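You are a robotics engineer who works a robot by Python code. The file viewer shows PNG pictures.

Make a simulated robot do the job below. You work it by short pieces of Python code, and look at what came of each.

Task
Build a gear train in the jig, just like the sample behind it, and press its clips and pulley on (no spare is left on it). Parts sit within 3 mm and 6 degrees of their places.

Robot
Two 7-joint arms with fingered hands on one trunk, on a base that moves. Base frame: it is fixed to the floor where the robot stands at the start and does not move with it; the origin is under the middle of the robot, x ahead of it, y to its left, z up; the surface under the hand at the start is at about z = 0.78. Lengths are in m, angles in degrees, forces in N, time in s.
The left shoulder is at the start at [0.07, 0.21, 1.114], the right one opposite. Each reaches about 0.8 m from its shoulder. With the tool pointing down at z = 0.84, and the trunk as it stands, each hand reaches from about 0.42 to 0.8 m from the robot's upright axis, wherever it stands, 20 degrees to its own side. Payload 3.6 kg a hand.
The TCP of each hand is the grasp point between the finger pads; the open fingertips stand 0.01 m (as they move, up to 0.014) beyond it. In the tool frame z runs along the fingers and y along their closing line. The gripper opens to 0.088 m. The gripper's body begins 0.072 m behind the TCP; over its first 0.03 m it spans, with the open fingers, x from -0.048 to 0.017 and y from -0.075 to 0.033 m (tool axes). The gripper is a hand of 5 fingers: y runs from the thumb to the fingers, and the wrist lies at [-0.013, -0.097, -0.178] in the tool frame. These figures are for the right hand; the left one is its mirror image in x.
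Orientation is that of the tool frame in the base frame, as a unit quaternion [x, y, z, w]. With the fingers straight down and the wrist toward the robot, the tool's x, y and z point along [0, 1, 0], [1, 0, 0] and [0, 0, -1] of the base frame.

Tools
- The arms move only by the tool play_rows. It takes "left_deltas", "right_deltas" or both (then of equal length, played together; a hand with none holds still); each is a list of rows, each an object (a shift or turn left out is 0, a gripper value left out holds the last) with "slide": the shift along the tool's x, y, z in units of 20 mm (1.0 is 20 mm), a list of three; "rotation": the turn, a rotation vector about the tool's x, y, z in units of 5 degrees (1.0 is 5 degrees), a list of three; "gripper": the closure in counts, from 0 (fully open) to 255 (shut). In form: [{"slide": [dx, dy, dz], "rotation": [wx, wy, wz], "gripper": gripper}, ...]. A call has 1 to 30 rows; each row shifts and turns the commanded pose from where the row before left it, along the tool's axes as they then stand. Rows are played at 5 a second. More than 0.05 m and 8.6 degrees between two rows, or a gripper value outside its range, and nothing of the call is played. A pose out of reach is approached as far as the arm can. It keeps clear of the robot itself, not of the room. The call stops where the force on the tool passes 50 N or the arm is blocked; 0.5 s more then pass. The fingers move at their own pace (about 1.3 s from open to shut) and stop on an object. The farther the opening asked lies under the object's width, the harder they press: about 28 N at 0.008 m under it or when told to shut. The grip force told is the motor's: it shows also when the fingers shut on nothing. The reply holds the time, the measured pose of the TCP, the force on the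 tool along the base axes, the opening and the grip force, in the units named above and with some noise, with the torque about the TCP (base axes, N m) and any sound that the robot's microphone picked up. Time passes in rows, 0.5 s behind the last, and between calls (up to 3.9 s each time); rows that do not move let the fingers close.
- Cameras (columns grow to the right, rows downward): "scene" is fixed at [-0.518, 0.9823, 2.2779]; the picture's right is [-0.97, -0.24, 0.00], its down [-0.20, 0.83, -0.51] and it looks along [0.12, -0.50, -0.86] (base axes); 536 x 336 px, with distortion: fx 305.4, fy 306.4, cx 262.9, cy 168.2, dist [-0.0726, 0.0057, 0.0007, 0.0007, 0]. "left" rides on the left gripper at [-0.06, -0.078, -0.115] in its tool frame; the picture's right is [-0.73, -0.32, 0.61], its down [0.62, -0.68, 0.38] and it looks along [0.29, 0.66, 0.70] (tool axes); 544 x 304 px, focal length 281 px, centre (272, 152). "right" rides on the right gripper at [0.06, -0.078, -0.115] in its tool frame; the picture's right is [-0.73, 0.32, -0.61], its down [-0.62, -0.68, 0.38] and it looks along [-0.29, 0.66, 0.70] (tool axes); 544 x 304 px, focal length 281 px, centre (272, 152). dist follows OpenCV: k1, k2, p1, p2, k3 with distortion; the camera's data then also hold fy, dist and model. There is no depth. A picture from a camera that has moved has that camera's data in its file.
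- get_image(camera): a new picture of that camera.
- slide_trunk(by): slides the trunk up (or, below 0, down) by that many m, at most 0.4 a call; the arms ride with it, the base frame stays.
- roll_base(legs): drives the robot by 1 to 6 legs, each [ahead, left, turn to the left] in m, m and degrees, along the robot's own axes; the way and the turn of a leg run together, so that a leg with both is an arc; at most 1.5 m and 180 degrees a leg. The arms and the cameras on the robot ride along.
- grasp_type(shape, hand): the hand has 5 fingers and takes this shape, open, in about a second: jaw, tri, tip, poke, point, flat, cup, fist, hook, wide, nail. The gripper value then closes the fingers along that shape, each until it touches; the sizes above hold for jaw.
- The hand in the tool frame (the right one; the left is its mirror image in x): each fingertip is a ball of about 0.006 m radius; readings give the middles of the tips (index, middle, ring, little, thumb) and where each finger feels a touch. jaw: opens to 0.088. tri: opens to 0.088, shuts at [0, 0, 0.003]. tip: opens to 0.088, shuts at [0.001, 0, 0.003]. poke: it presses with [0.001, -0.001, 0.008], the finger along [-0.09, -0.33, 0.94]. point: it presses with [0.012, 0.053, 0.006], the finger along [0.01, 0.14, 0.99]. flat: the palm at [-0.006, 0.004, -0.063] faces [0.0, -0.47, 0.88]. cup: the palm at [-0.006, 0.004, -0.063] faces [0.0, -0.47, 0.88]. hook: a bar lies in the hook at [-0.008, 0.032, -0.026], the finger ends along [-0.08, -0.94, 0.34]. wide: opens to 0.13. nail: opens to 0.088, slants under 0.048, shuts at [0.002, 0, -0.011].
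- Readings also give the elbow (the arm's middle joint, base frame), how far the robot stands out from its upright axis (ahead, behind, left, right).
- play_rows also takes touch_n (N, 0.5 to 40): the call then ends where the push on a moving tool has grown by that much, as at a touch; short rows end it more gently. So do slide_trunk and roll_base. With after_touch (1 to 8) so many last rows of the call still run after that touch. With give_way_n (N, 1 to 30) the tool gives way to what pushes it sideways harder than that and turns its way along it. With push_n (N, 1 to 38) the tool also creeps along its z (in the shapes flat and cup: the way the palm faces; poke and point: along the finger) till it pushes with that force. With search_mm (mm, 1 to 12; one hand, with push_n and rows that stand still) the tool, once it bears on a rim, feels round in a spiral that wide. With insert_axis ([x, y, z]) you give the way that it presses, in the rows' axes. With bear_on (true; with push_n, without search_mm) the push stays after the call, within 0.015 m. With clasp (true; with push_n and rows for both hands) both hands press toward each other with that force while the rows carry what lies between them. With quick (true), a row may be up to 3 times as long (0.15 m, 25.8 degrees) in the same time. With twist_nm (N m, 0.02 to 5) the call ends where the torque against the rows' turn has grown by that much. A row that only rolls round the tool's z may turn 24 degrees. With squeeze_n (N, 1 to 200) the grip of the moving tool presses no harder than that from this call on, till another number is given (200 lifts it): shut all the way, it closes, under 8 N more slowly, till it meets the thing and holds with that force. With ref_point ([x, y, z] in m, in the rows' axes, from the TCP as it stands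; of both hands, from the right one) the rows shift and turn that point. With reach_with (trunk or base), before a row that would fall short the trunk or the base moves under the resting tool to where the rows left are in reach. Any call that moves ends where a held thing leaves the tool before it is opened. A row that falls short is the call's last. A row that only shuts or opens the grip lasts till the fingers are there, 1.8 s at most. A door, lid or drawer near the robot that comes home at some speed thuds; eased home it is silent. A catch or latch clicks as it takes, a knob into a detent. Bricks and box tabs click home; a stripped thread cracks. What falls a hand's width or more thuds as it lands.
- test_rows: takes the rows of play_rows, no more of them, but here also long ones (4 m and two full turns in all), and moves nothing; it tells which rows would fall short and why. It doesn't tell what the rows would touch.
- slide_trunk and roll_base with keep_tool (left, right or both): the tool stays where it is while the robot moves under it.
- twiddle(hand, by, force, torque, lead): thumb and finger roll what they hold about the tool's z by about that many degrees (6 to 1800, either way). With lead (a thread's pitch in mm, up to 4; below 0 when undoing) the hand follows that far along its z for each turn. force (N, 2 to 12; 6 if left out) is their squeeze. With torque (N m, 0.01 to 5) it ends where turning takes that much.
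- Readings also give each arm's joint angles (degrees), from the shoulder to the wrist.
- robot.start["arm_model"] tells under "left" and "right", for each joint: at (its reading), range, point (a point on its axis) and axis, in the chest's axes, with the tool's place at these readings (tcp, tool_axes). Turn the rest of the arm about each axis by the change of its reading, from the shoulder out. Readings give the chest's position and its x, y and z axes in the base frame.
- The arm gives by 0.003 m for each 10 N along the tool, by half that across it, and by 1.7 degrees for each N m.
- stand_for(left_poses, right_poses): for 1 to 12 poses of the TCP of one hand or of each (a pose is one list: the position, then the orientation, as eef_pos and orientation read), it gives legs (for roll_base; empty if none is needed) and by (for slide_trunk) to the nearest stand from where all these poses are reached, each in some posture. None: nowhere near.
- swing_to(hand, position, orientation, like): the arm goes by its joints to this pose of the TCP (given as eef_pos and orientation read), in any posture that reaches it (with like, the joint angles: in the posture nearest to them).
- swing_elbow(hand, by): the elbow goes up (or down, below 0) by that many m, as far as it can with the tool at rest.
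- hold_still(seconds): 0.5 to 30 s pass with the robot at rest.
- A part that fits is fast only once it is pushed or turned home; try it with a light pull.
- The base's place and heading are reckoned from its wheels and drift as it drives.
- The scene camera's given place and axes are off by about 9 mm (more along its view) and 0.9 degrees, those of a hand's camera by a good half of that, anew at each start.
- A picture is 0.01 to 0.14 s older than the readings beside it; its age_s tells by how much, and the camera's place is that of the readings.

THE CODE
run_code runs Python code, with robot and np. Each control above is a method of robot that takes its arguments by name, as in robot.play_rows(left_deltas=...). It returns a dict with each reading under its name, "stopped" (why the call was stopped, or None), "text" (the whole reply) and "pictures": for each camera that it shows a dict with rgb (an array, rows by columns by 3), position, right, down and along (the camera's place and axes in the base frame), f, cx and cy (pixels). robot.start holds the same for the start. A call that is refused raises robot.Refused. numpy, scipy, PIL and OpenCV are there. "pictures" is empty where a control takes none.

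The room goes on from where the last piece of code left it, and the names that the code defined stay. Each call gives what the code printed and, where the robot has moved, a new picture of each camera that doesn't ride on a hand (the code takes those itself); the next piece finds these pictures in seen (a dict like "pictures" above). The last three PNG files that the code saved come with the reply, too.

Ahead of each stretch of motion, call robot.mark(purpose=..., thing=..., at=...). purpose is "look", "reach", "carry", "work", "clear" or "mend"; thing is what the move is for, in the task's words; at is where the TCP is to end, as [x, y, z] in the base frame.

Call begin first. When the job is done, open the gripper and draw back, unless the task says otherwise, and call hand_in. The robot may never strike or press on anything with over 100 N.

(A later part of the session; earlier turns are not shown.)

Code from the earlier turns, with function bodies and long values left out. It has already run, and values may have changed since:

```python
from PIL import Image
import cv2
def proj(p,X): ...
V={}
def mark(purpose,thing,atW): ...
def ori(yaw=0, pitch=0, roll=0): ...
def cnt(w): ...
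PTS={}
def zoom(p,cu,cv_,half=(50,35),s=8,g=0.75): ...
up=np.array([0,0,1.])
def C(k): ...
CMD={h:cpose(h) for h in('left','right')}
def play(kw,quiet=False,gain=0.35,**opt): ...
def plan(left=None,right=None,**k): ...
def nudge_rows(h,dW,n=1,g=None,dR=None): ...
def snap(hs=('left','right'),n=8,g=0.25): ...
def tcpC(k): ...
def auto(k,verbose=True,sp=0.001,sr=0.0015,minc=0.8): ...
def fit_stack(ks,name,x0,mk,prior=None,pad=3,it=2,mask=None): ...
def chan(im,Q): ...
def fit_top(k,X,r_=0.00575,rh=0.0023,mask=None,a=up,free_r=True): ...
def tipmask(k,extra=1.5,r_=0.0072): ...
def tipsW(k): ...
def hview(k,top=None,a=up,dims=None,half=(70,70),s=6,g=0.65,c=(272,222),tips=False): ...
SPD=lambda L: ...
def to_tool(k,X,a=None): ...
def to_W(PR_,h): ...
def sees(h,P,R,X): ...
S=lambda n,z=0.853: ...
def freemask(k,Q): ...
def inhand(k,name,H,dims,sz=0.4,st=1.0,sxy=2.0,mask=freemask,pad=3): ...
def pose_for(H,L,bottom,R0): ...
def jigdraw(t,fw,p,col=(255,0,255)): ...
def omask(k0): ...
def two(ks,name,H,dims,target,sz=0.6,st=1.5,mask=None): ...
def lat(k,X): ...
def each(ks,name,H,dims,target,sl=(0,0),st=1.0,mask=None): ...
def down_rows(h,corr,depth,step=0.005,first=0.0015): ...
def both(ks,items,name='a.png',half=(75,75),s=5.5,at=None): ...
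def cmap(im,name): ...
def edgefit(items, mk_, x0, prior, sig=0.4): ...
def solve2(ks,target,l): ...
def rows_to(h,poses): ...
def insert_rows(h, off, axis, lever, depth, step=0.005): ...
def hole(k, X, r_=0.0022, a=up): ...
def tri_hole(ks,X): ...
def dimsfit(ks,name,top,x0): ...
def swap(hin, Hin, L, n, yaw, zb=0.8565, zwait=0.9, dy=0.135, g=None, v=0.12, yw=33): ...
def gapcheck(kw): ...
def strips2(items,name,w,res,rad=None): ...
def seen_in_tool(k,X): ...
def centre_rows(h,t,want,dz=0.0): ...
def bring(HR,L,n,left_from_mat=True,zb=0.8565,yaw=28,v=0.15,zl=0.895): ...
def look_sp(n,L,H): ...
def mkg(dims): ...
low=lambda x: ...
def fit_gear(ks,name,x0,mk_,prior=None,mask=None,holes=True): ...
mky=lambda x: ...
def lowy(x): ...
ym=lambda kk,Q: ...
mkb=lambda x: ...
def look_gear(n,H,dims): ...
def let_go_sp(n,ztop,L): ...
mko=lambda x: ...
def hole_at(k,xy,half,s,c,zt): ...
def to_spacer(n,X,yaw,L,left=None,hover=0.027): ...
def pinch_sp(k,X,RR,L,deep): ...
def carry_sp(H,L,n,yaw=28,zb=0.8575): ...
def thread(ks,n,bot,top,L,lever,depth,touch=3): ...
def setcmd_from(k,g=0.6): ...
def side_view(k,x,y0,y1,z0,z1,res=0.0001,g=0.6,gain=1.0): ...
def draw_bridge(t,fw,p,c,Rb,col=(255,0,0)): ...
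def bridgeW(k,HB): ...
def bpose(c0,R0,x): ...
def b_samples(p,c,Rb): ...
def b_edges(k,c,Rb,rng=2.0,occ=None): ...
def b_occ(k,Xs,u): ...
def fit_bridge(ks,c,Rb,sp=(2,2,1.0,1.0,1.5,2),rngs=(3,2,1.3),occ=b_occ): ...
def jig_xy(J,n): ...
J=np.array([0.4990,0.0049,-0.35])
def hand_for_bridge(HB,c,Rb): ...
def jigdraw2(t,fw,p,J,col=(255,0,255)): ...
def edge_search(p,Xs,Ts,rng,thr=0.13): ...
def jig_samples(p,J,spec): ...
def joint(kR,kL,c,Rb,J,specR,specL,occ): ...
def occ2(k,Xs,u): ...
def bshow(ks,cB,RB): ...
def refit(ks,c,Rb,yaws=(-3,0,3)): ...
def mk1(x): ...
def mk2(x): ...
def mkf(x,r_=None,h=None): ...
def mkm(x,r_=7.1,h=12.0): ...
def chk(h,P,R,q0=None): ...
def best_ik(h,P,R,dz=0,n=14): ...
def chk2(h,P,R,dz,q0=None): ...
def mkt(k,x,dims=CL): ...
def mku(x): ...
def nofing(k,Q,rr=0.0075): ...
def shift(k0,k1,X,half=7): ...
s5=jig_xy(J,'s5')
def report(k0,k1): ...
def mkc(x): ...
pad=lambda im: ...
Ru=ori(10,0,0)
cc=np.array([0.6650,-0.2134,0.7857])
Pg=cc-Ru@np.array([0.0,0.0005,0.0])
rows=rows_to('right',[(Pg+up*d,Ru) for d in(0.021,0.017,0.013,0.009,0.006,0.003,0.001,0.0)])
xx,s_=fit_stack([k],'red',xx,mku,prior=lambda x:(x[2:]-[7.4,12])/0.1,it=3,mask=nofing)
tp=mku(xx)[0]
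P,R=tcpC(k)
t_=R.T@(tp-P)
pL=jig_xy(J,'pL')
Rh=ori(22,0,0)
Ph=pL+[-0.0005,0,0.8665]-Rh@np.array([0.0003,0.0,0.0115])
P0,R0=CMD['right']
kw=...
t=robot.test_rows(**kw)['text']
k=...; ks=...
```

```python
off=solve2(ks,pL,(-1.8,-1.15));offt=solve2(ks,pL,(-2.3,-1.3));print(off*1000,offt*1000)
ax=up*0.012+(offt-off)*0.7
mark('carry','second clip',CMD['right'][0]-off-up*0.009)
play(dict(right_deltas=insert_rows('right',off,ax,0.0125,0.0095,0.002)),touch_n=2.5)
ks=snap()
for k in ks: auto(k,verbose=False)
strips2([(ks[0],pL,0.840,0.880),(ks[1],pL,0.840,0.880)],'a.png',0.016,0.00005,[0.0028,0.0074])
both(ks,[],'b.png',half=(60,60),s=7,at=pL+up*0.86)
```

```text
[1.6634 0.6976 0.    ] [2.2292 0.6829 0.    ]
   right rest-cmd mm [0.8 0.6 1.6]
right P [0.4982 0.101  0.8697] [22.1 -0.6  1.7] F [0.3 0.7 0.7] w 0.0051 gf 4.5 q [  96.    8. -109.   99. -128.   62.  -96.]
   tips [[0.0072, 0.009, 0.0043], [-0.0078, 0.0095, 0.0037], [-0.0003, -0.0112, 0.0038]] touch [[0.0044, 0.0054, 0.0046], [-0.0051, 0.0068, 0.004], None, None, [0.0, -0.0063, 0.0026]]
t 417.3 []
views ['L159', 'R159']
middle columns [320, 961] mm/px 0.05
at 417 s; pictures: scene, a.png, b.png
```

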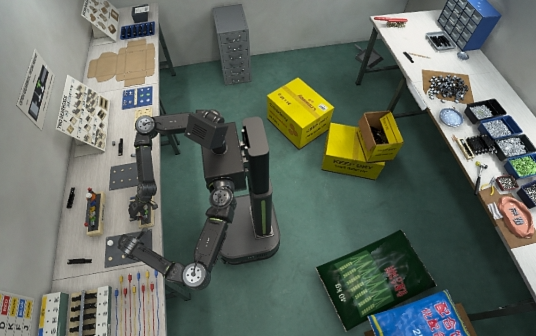

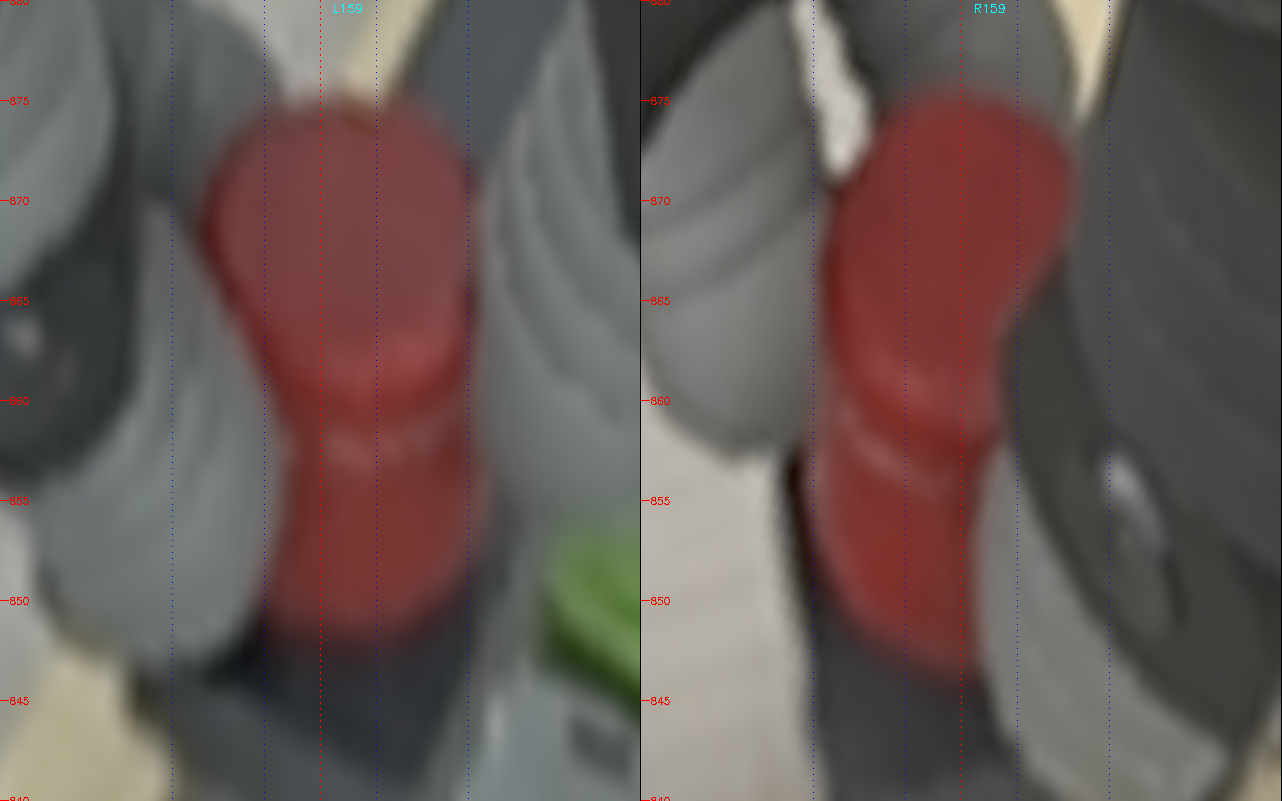

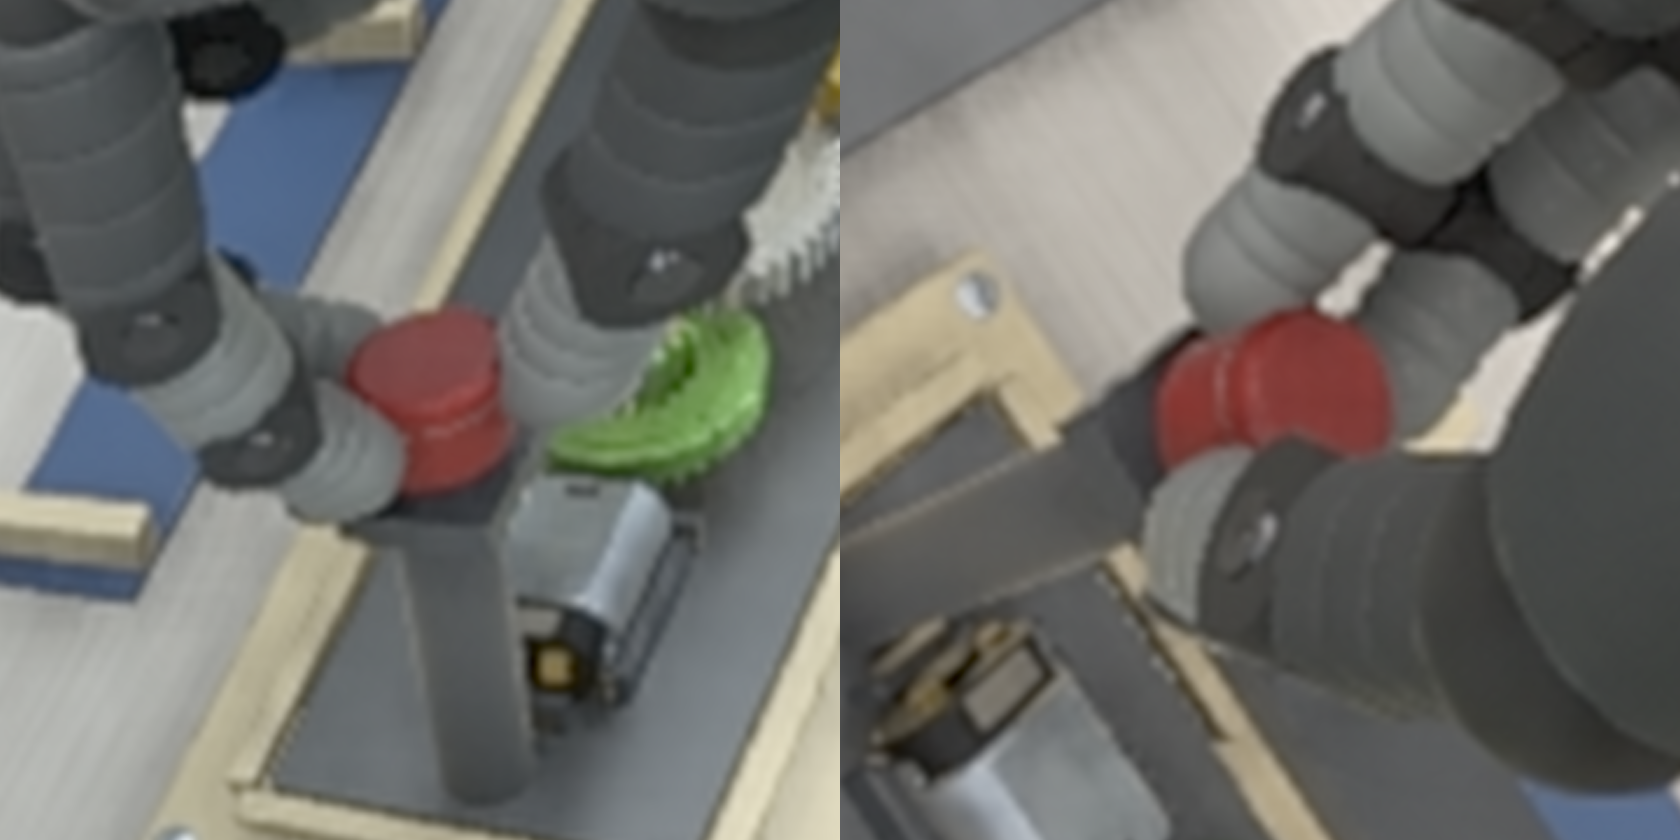

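```python
mark('work','second clip',pL+up*0.882)
play(dict(right_deltas=nudge_rows('right',[0,0,-0.001],1,cnt(0.021))))
ks=snap()
for k in ks: auto(k,verbose=False)
xx,s_=fit_stack(ks,'red',[498.4,100.8,866.5],mkc,it=3);print(xx)
tp=mkc(xx)[0];P,R=tcpC(ks[1]);t_=R.T@(tp-P);print('top in tool',np.round(t_*1000,1))
strips2([(ks[0],pL,0.840,0.880),(ks[1],pL,0.840,0.880)],'a.png',0.016,0.00005,[0.0028,0.0074])
kb=ks
P0,R0=CMD['right'];Rv=ori(22,0,0)
Pp=np.r_[tp[:2],0.8675]+(P0-P)-Rv@np.array([0,0.0003,0.0135]);print(P0,Pp)
if abs(tp[2]-0.867)<0.003:
    rows=rows_to('right',[(P0+up*0.007,R0),(Pp+up*0.001,Rv),(Pp,Rv)])+[{'gripper':255}]
    play(dict(right_deltas=rows),squeeze_n=15)
    ks=snap()
    for k in ks: auto(k,verbose=False)
    both(ks,[],'b.png',half=(60,60),s=7,at=pL+up*0.868);print(tcpC(ks[1])[0])
```

```text
right rest-cmd mm [-0.6 -0.1  0.4]
right P [0.4971 0.1004 0.8681] [22.1 -0.7  1.7] F [ 0.4 -0.2  0.7] w 0.0222 gf 0.1 q [  95.    8. -109.   99. -129.   62.  -96.]
t 418.9 []
views ['L160', 'R160']
[498.1753 101.0135 867.0102]
top in tool [-0.1  0.7  0.9]
middle columns [320, 961] mm/px 0.05
[0.4975 0.1005 0.8678] [0.498  0.1006 0.8809]
   right rest-cmd mm [ 0.8 -0.1  0.4]
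right P [0.4988 0.1005 0.8813] [21.7 -0.1 -0.1] F [ 0.5 -0.6  0.3] w 0.0001 gf 14.8 q [  97.    8. -107.   98. -124.   62.  -98.]
t 421.4 []
views ['L161', 'R161']
[0.4982 0.1016 0.8807]
at 422 s; pictures: scene, a.png, b.png
```

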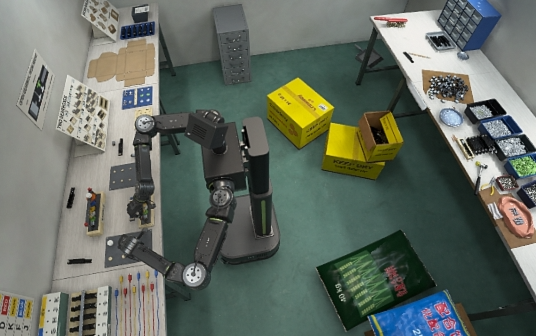

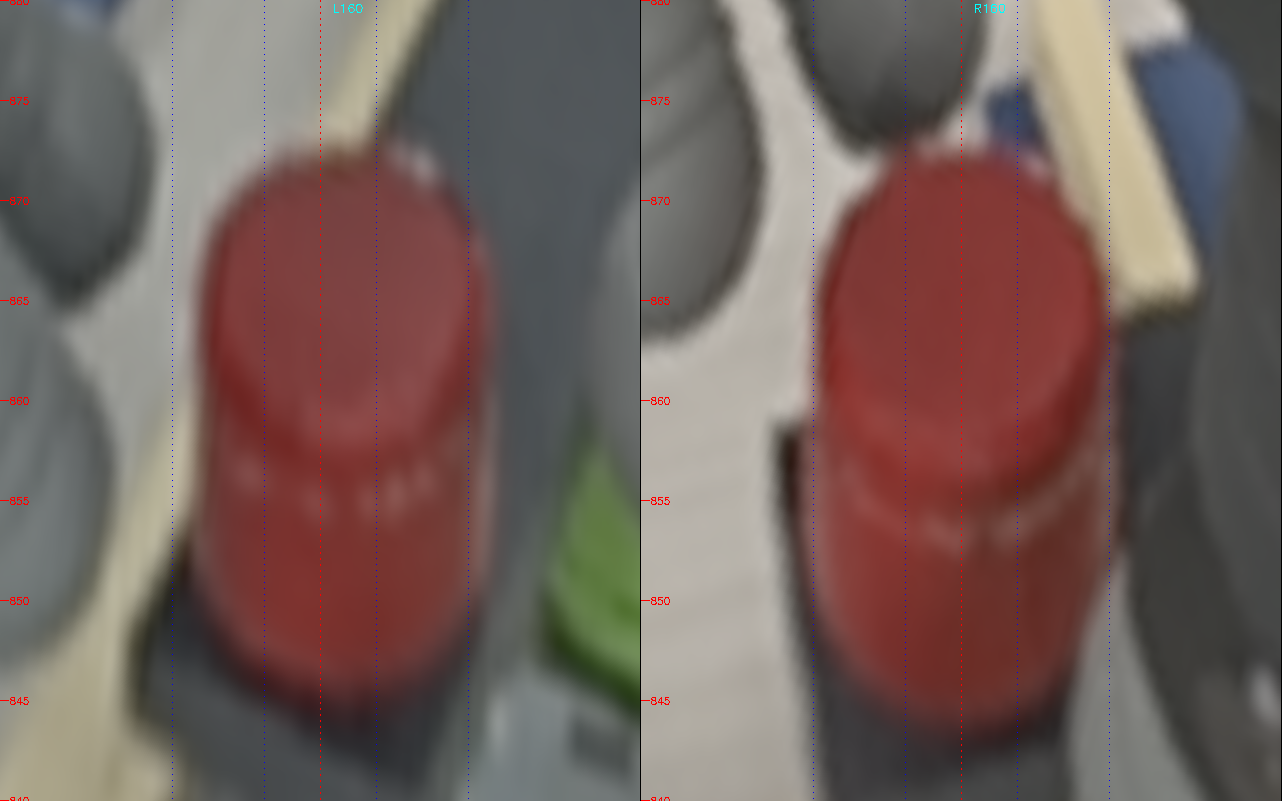

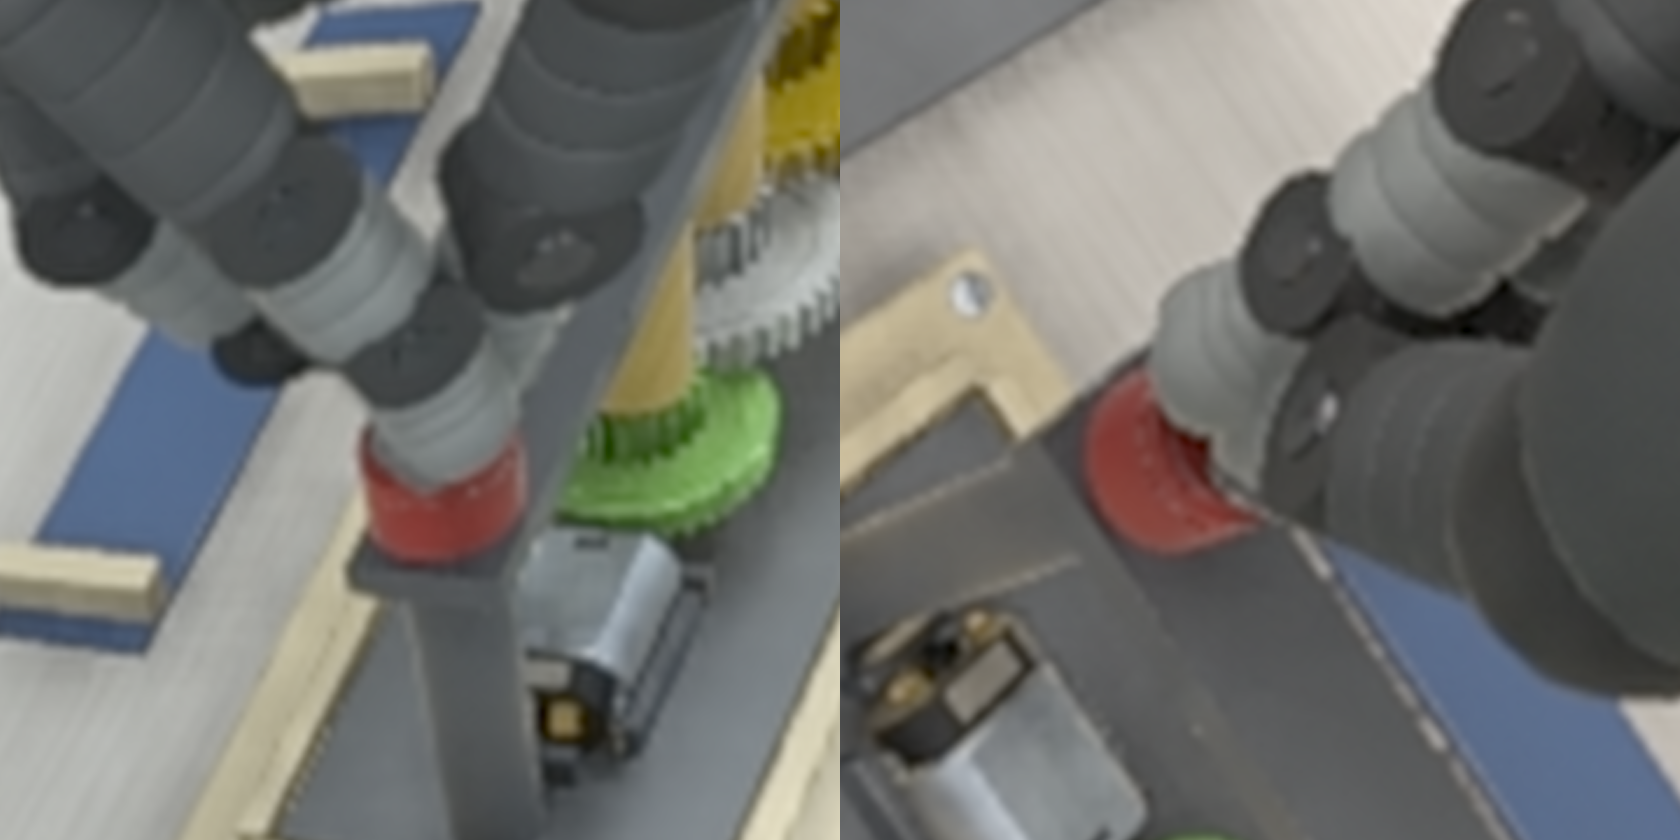

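```python
mark('work','second clip',pL+up*0.876)
r=play(dict(right_deltas=nudge_rows('right',[-0.0003,-0.0005,-0.002],1)+[{}]*8),push_n=30,squeeze_n=15)
print(r['right_mean force'])
ks=snap()
for k in ks: auto(k,verbose=False)
both(ks,[],'b.png',half=(60,60),s=7,at=pL+up*0.868)
```

```text
right P [0.499  0.1023 0.8675] [21.9  0.   0.3] F [ 1.2  2.7 26.5] w 0.0001 gf 15.2 q [  95.    8. -108.   97. -126.   61.  -98.]
   tips [[0.0084, -0.0025, 0.001], [-0.0082, -0.0092, -0.0059], [0.0003, 0.0108, -0.0039]] touch [[0.0051, -0.0018, 0.0004], [-0.0055, -0.0044, -0.0001], None, None, None]
t 423.5 ['heard: snap']
[-2.15, 2.19, 18.17]
views ['L162', 'R162']
at 424 s; pictures: scene, b.png
```

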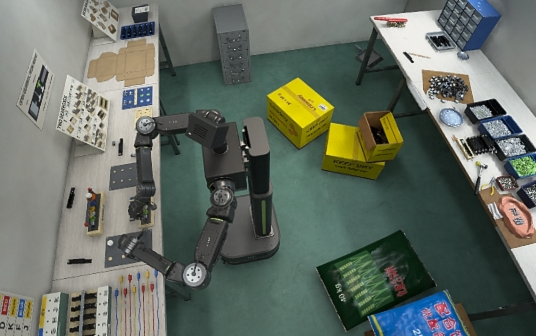

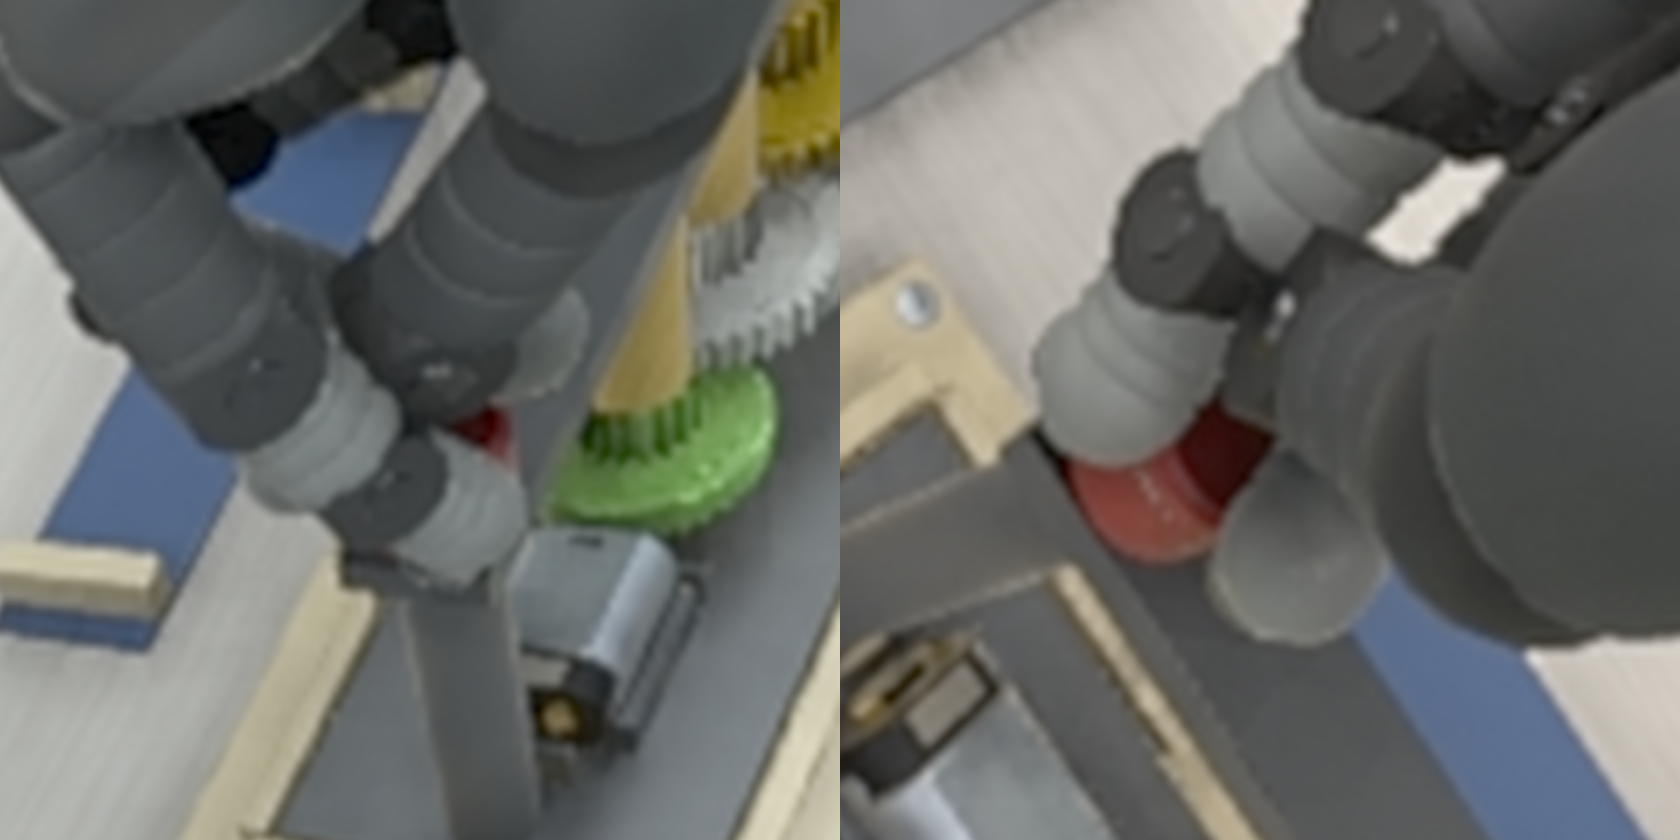

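```python
mark('work','second clip',pL+up*0.884)
r=play(dict(right_deltas=nudge_rows('right',[0,0,0.028],5)+[{'gripper':cnt(0.022)}]),gain=1.0);print(r['right_fingertips'])
ks=snap()
for k in ks: auto(k,verbose=False)
xx,s_=fit_stack(ks,'red',[498.2,100.8,866],mkc,it=3,mask=lambda k,Q:nofing(k,Q) if k[0]=='R' else np.ones(len(Q),bool));print(xx)
strips2([(ks[0],pL,0.840,0.880),(ks[1],pL,0.840,0.880)],'a.png',0.016,0.00005,[0.0028,0.0074])
both(ks,[],'b.png',half=(75,75),s=5.5,at=pL+up*0.86)
```

```text
right rest-cmd mm [ -1.6  -2.4 -14.1]
right P [0.4969 0.1    0.8808] [21.7 -0.1 -0.1] F [ 0.2 -0.1  0.2] w 0.0206 gf 0.0 q [  97.    8. -107.   98. -124.   62.  -98.]
t 425.9 []
[[0.0082, 0.0159, 0.0041], [-0.0079, 0.0162, 0.0031], [-0.0211, -0.0048, -0.0467], [-0.0298, -0.0074, -0.0522], [-0.0003, -0.0186, 0.0019]]
views ['L163', 'R163']
[499.5455 100.8693 865.6323]
middle columns [320, 961] mm/px 0.05
at 426 s; pictures: scene, a.png, b.png
```

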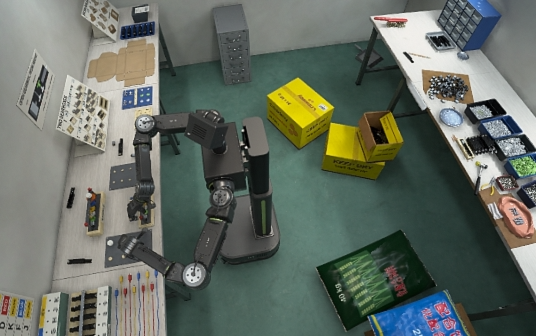

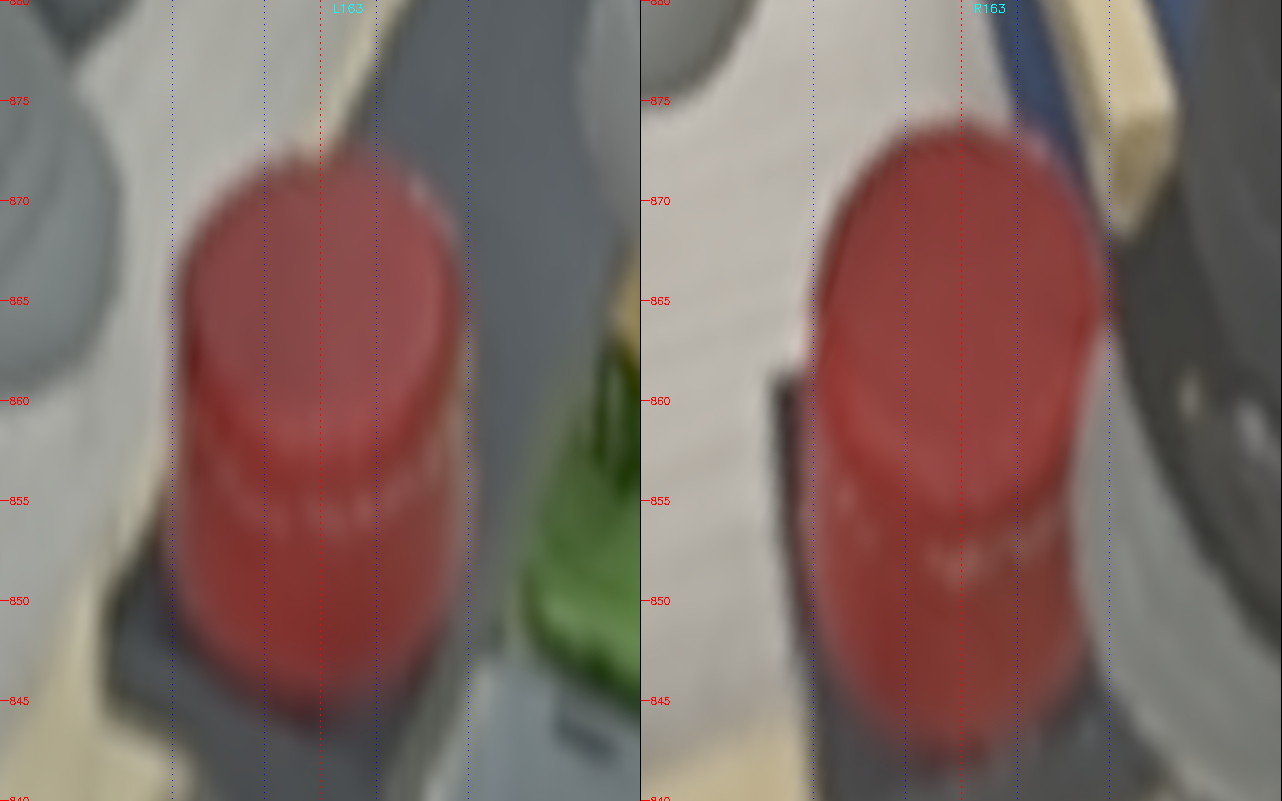

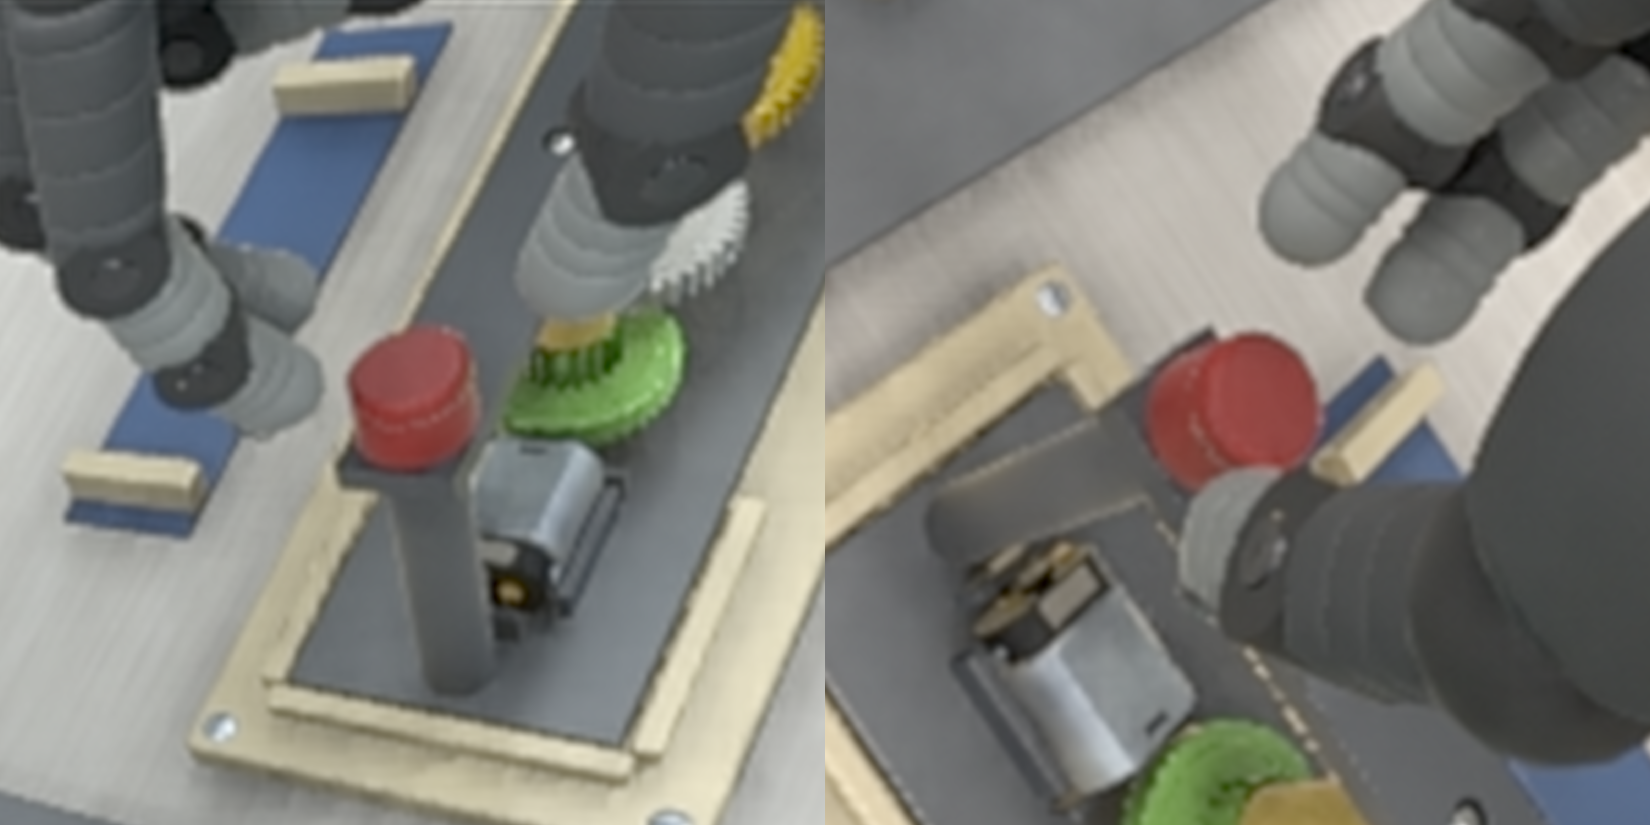

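```python
P0,R0=CMD['right'];P,R=tcpC(ks[1]);Pg=np.array([0.4995,0.1009,0.8655])-R@np.array([0,0.0003,0])+(P0-P)*0.5;print(Pg);mark('work','second clip',Pg)
play(dict(right_deltas=rows_to('right',[(Pg+up*0.009,R0),(Pg+up*0.003,R0),(Pg,R0)])+[{'gripper':255}]),squeeze_n=5)
k0=snap();auto(k0[0],verbose=False)
r=play(dict(right_deltas=nudge_rows('right',[0,0,0.0035],3)+[{},{},{}]));print(r['right_mean force'])
ks=snap()
for k in ks: auto(k,verbose=False)
print('clip',shift(k0[0],ks[0],pL+up*0.866,7),'| bridge end',shift(k0[0],ks[0],pL+[-0.004,0.008,0.851],5),'| post foot',shift(k0[0],ks[0],pL+up*0.792,7),'| jig',shift(k0[0],ks[0],PTS['jnl']))
strips2([(k0[0],pL,0.840,0.880),(ks[0],pL,0.840,0.880)],'a.png',0.016,0.00005,[0.0028,0.0074])
both([k0[0],ks[0]],[],'b.png',half=(75,75),s=5.5,at=pL+up*0.85)
```

```text
[0.4989 0.1003 0.8654]
   right rest-cmd mm [1.8 0.4 1.5]
right P [0.5007 0.1007 0.8669] [21.8  0.  -0.1] F [-0.2  0.3 -0.4] w 0.0075 gf 3.6 q [  95.    8. -108.   97. -126.   62.  -98.]
   tips [[0.0076, 0.0076, 0.004], [-0.0068, 0.011, 0.0025], [-0.0001, -0.012, 0.0023]] touch [[0.0052, 0.0053, 0.0033], [-0.0053, 0.0057, 0.0032], None, None, [-0.0011, -0.0074, 0.0015]]
t 428.1 []
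views ['L164', 'R164']
   right rest-cmd mm [ 0.1 -1.1  0.4]
right P [0.4996 0.0994 0.8698] [21.7 -0.1 -0.1] F [ 0.6 -0.5 -1.5] w 0.0078 gf 5.4 q [  95.    8. -108.   98. -126.   62.  -98.]
   tips [[0.0076, 0.0081, 0.003], [-0.0068, 0.011, 0.0025], [-0.0001, -0.012, 0.0023]] touch [[0.0045, 0.0046, 0.0043], [-0.0053, 0.0059, 0.0034], None, None, [0.0, -0.0069, 0.0018]]
t 429.6 []
[0.37, -0.18, -1.55]
views ['L165', 'R165']
clip up 4.24 mm (side 1.32 px, c 0.98) | bridge end up 4.50 mm (side 1.28 px, c 0.93) | post foot up 3.27 mm (side 0.33 px, c 0.93) | jig up 0.01 mm (side 0.25 px, c 0.99)
middle columns [320, 961] mm/px 0.05
at 430 s; pictures: scene, a.png, b.png
```

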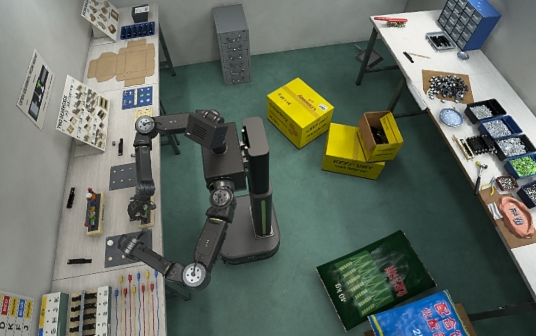

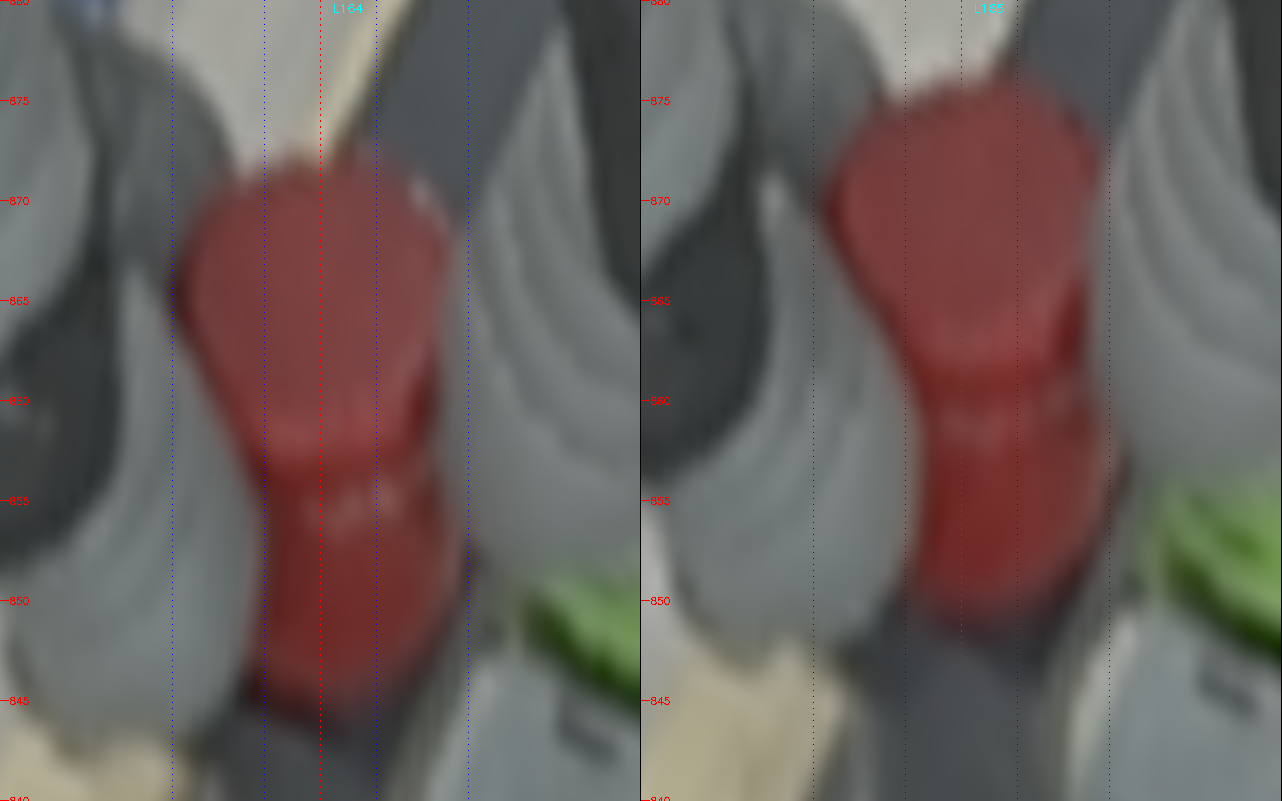

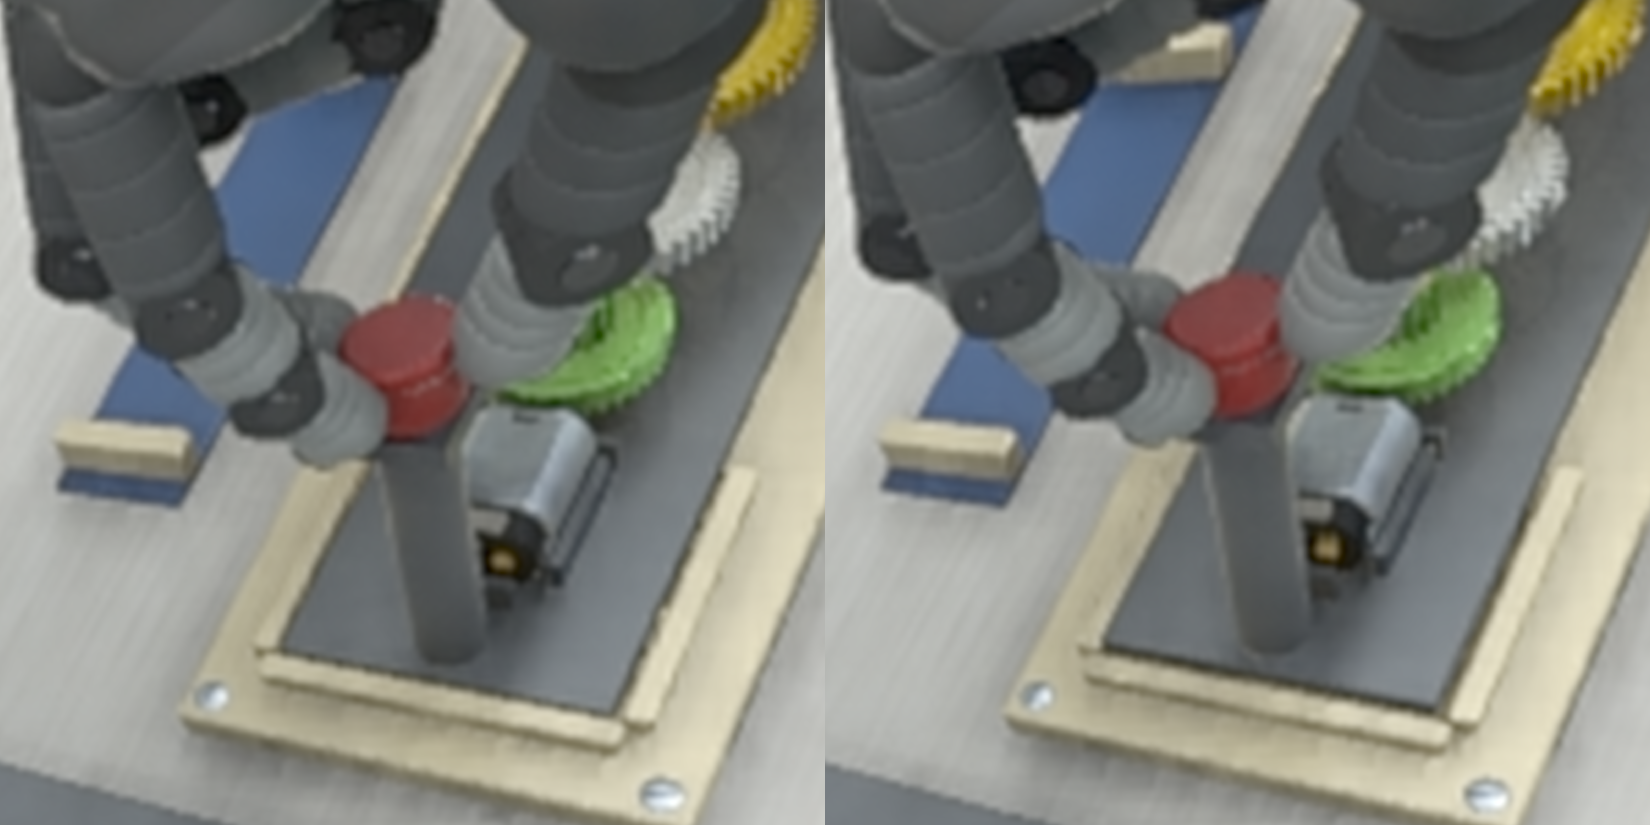

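```python
mark('work','second clip',pL+up*0.8655)
r=play(dict(right_deltas=nudge_rows('right',[0.0002,0.0005,-0.0048],4)+[{},{},{}]));print(r['right_mean force'])
ks=snap()
for k in ks: auto(k,verbose=False)
print('clip',shift(k0[0],ks[0],pL+up*0.866,7),'| post foot',shift(k0[0],ks[0],pL+up*0.792,7),'| jig',shift(k0[0],ks[0],PTS['jnl']))
both([k0[0],ks[0]],[],'b.png',half=(75,75),s=5.5,at=pL+up*0.83)
```

```text
right rest-cmd mm [-0.   1.   2.6]
right P [0.4997 0.1016 0.8673] [21.7 -0.1 -0.2] F [-2.1 -1.9  1.6] w 0.0076 gf 5.5 q [  95.    8. -108.   97. -126.   61.  -98.]
   tips [[0.0082, 0.007, 0.0029], [-0.0068, 0.011, 0.0025], [0.0002, -0.0123, 0.0031]] touch [[0.0042, 0.005, 0.0026], [-0.005, 0.0059, 0.0031], None, None, [-0.0012, -0.007, 0.0034]]
t 431.1 []
[-1.03, -1.09, 1.51]
views ['L166', 'R166']
clip up 0.19 mm (side -1.11 px, c 0.98) | post foot up 0.07 mm (side -0.25 px, c 0.95) | jig up -0.22 mm (side -0.12 px, c 0.99)
at 431 s; pictures: scene, b.png
```

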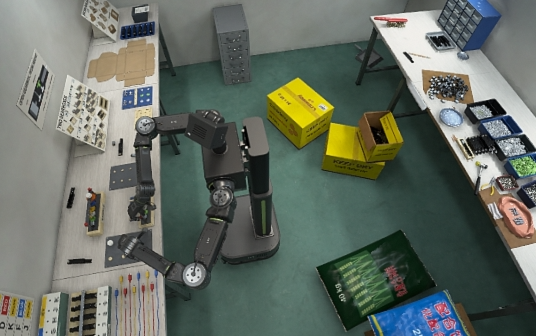

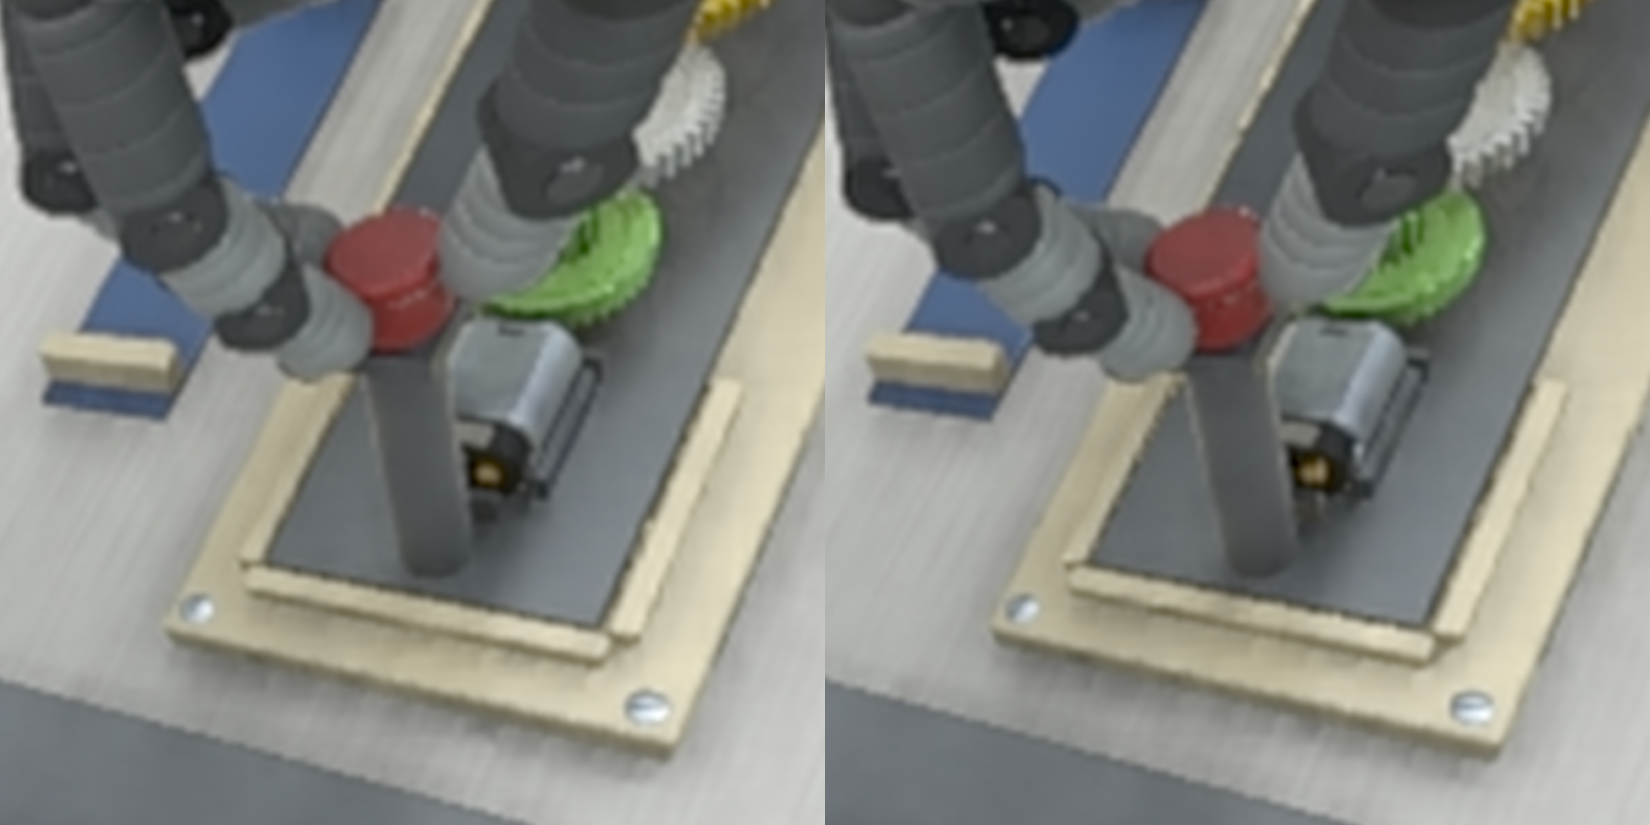

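```python
X=np.array([0.678,0.179,0.80]);cand=[]
for k in V:
    if k[0] not in 'LR' or not k[1:].isdigit(): continue
    p=C(k)
    if (X-p['position'])@p['along']<0.03: continue
    u=proj(p,X);d=np.linalg.norm(X-p['position'])
    if 15<u[0]<529 and 15<u[1]<289:
        px=np.asarray(p['rgb'])[int(u[1])-2:int(u[1])+3,int(u[0])-2:int(u[0])+3].reshape(-1,3).mean(0)
        if px.min()>140: cand.append((d,k))
cand.sort();print([(k,round(float(d),3)) for d,k in cand[:30]])
ims=[]
sel=[c for c in cand[:16:2]]
for d,k in sel:
    p=C(k);u=proj(p,X);hf=0.025*281/d*1.3;t,_,_=zoom(p,u[0],u[1],(hf,hf),200/hf,1.3);t=cv2.resize(t,(400,400));cv2.putText(t,k,(5,15),0,0.5,(255,255,0));ims.append(t)
Image.fromarray(np.vstack([np.hstack(ims[:4]),np.hstack(ims[4:8])])).save('a.png')
for P_,R_ in[([0.513,-0.199,0.915],ori(33,0,8)),([0.513,-0.199,0.915],ori(28,0,4)),([0.513,-0.195,0.915],ori(25,0,0))]:
    print(chk('right',P_,R_),sees('right',P_,R_,s5+up*0.862))
```

```text
[('L64', 0.158), ('L65', 0.159), ('L63', 0.183), ('L92', 0.207), ('L91', 0.209), ('L93', 0.22), ('L90', 0.234), ('L17', 0.246), ('L18', 0.247), ('L56', 0.264), ('L55', 0.265), ('L57', 0.274), ('L42', 0.275), ('L38', 0.276), ('L54', 0.279), ('L28', 0.284), ('L27', 0.297), ('L22', 0.304), ('L23', 0.32), ('L25', 0.321), ('L26', 0.322), ('L24', 0.328), ('R166', 0.33), ('R164', 0.331), ('R162', 0.333), ('R165', 0.333), ('R160', 0.336), ('L37', 0.336), ('R159', 0.336), ('R158', 0.337)]
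[  87.   63.  -91.  109.  -94.   49. -164.] err 0.0 mm 0.0 deg margin 8 uv [123.  65.] dist 0.242 az 64 el 46
[  92.   63.  -97.  113. -104.   50. -151.] err 0.0 mm 0.0 deg margin 21 uv [102.  55.] dist 0.232 az 60 el 48
[  96.   61. -101.  116. -112.   52. -142.] err 0.0 mm 0.0 deg margin 28 uv [90. 49.] dist 0.221 az 55 el 50
at 431 s; pictures: a.png
```

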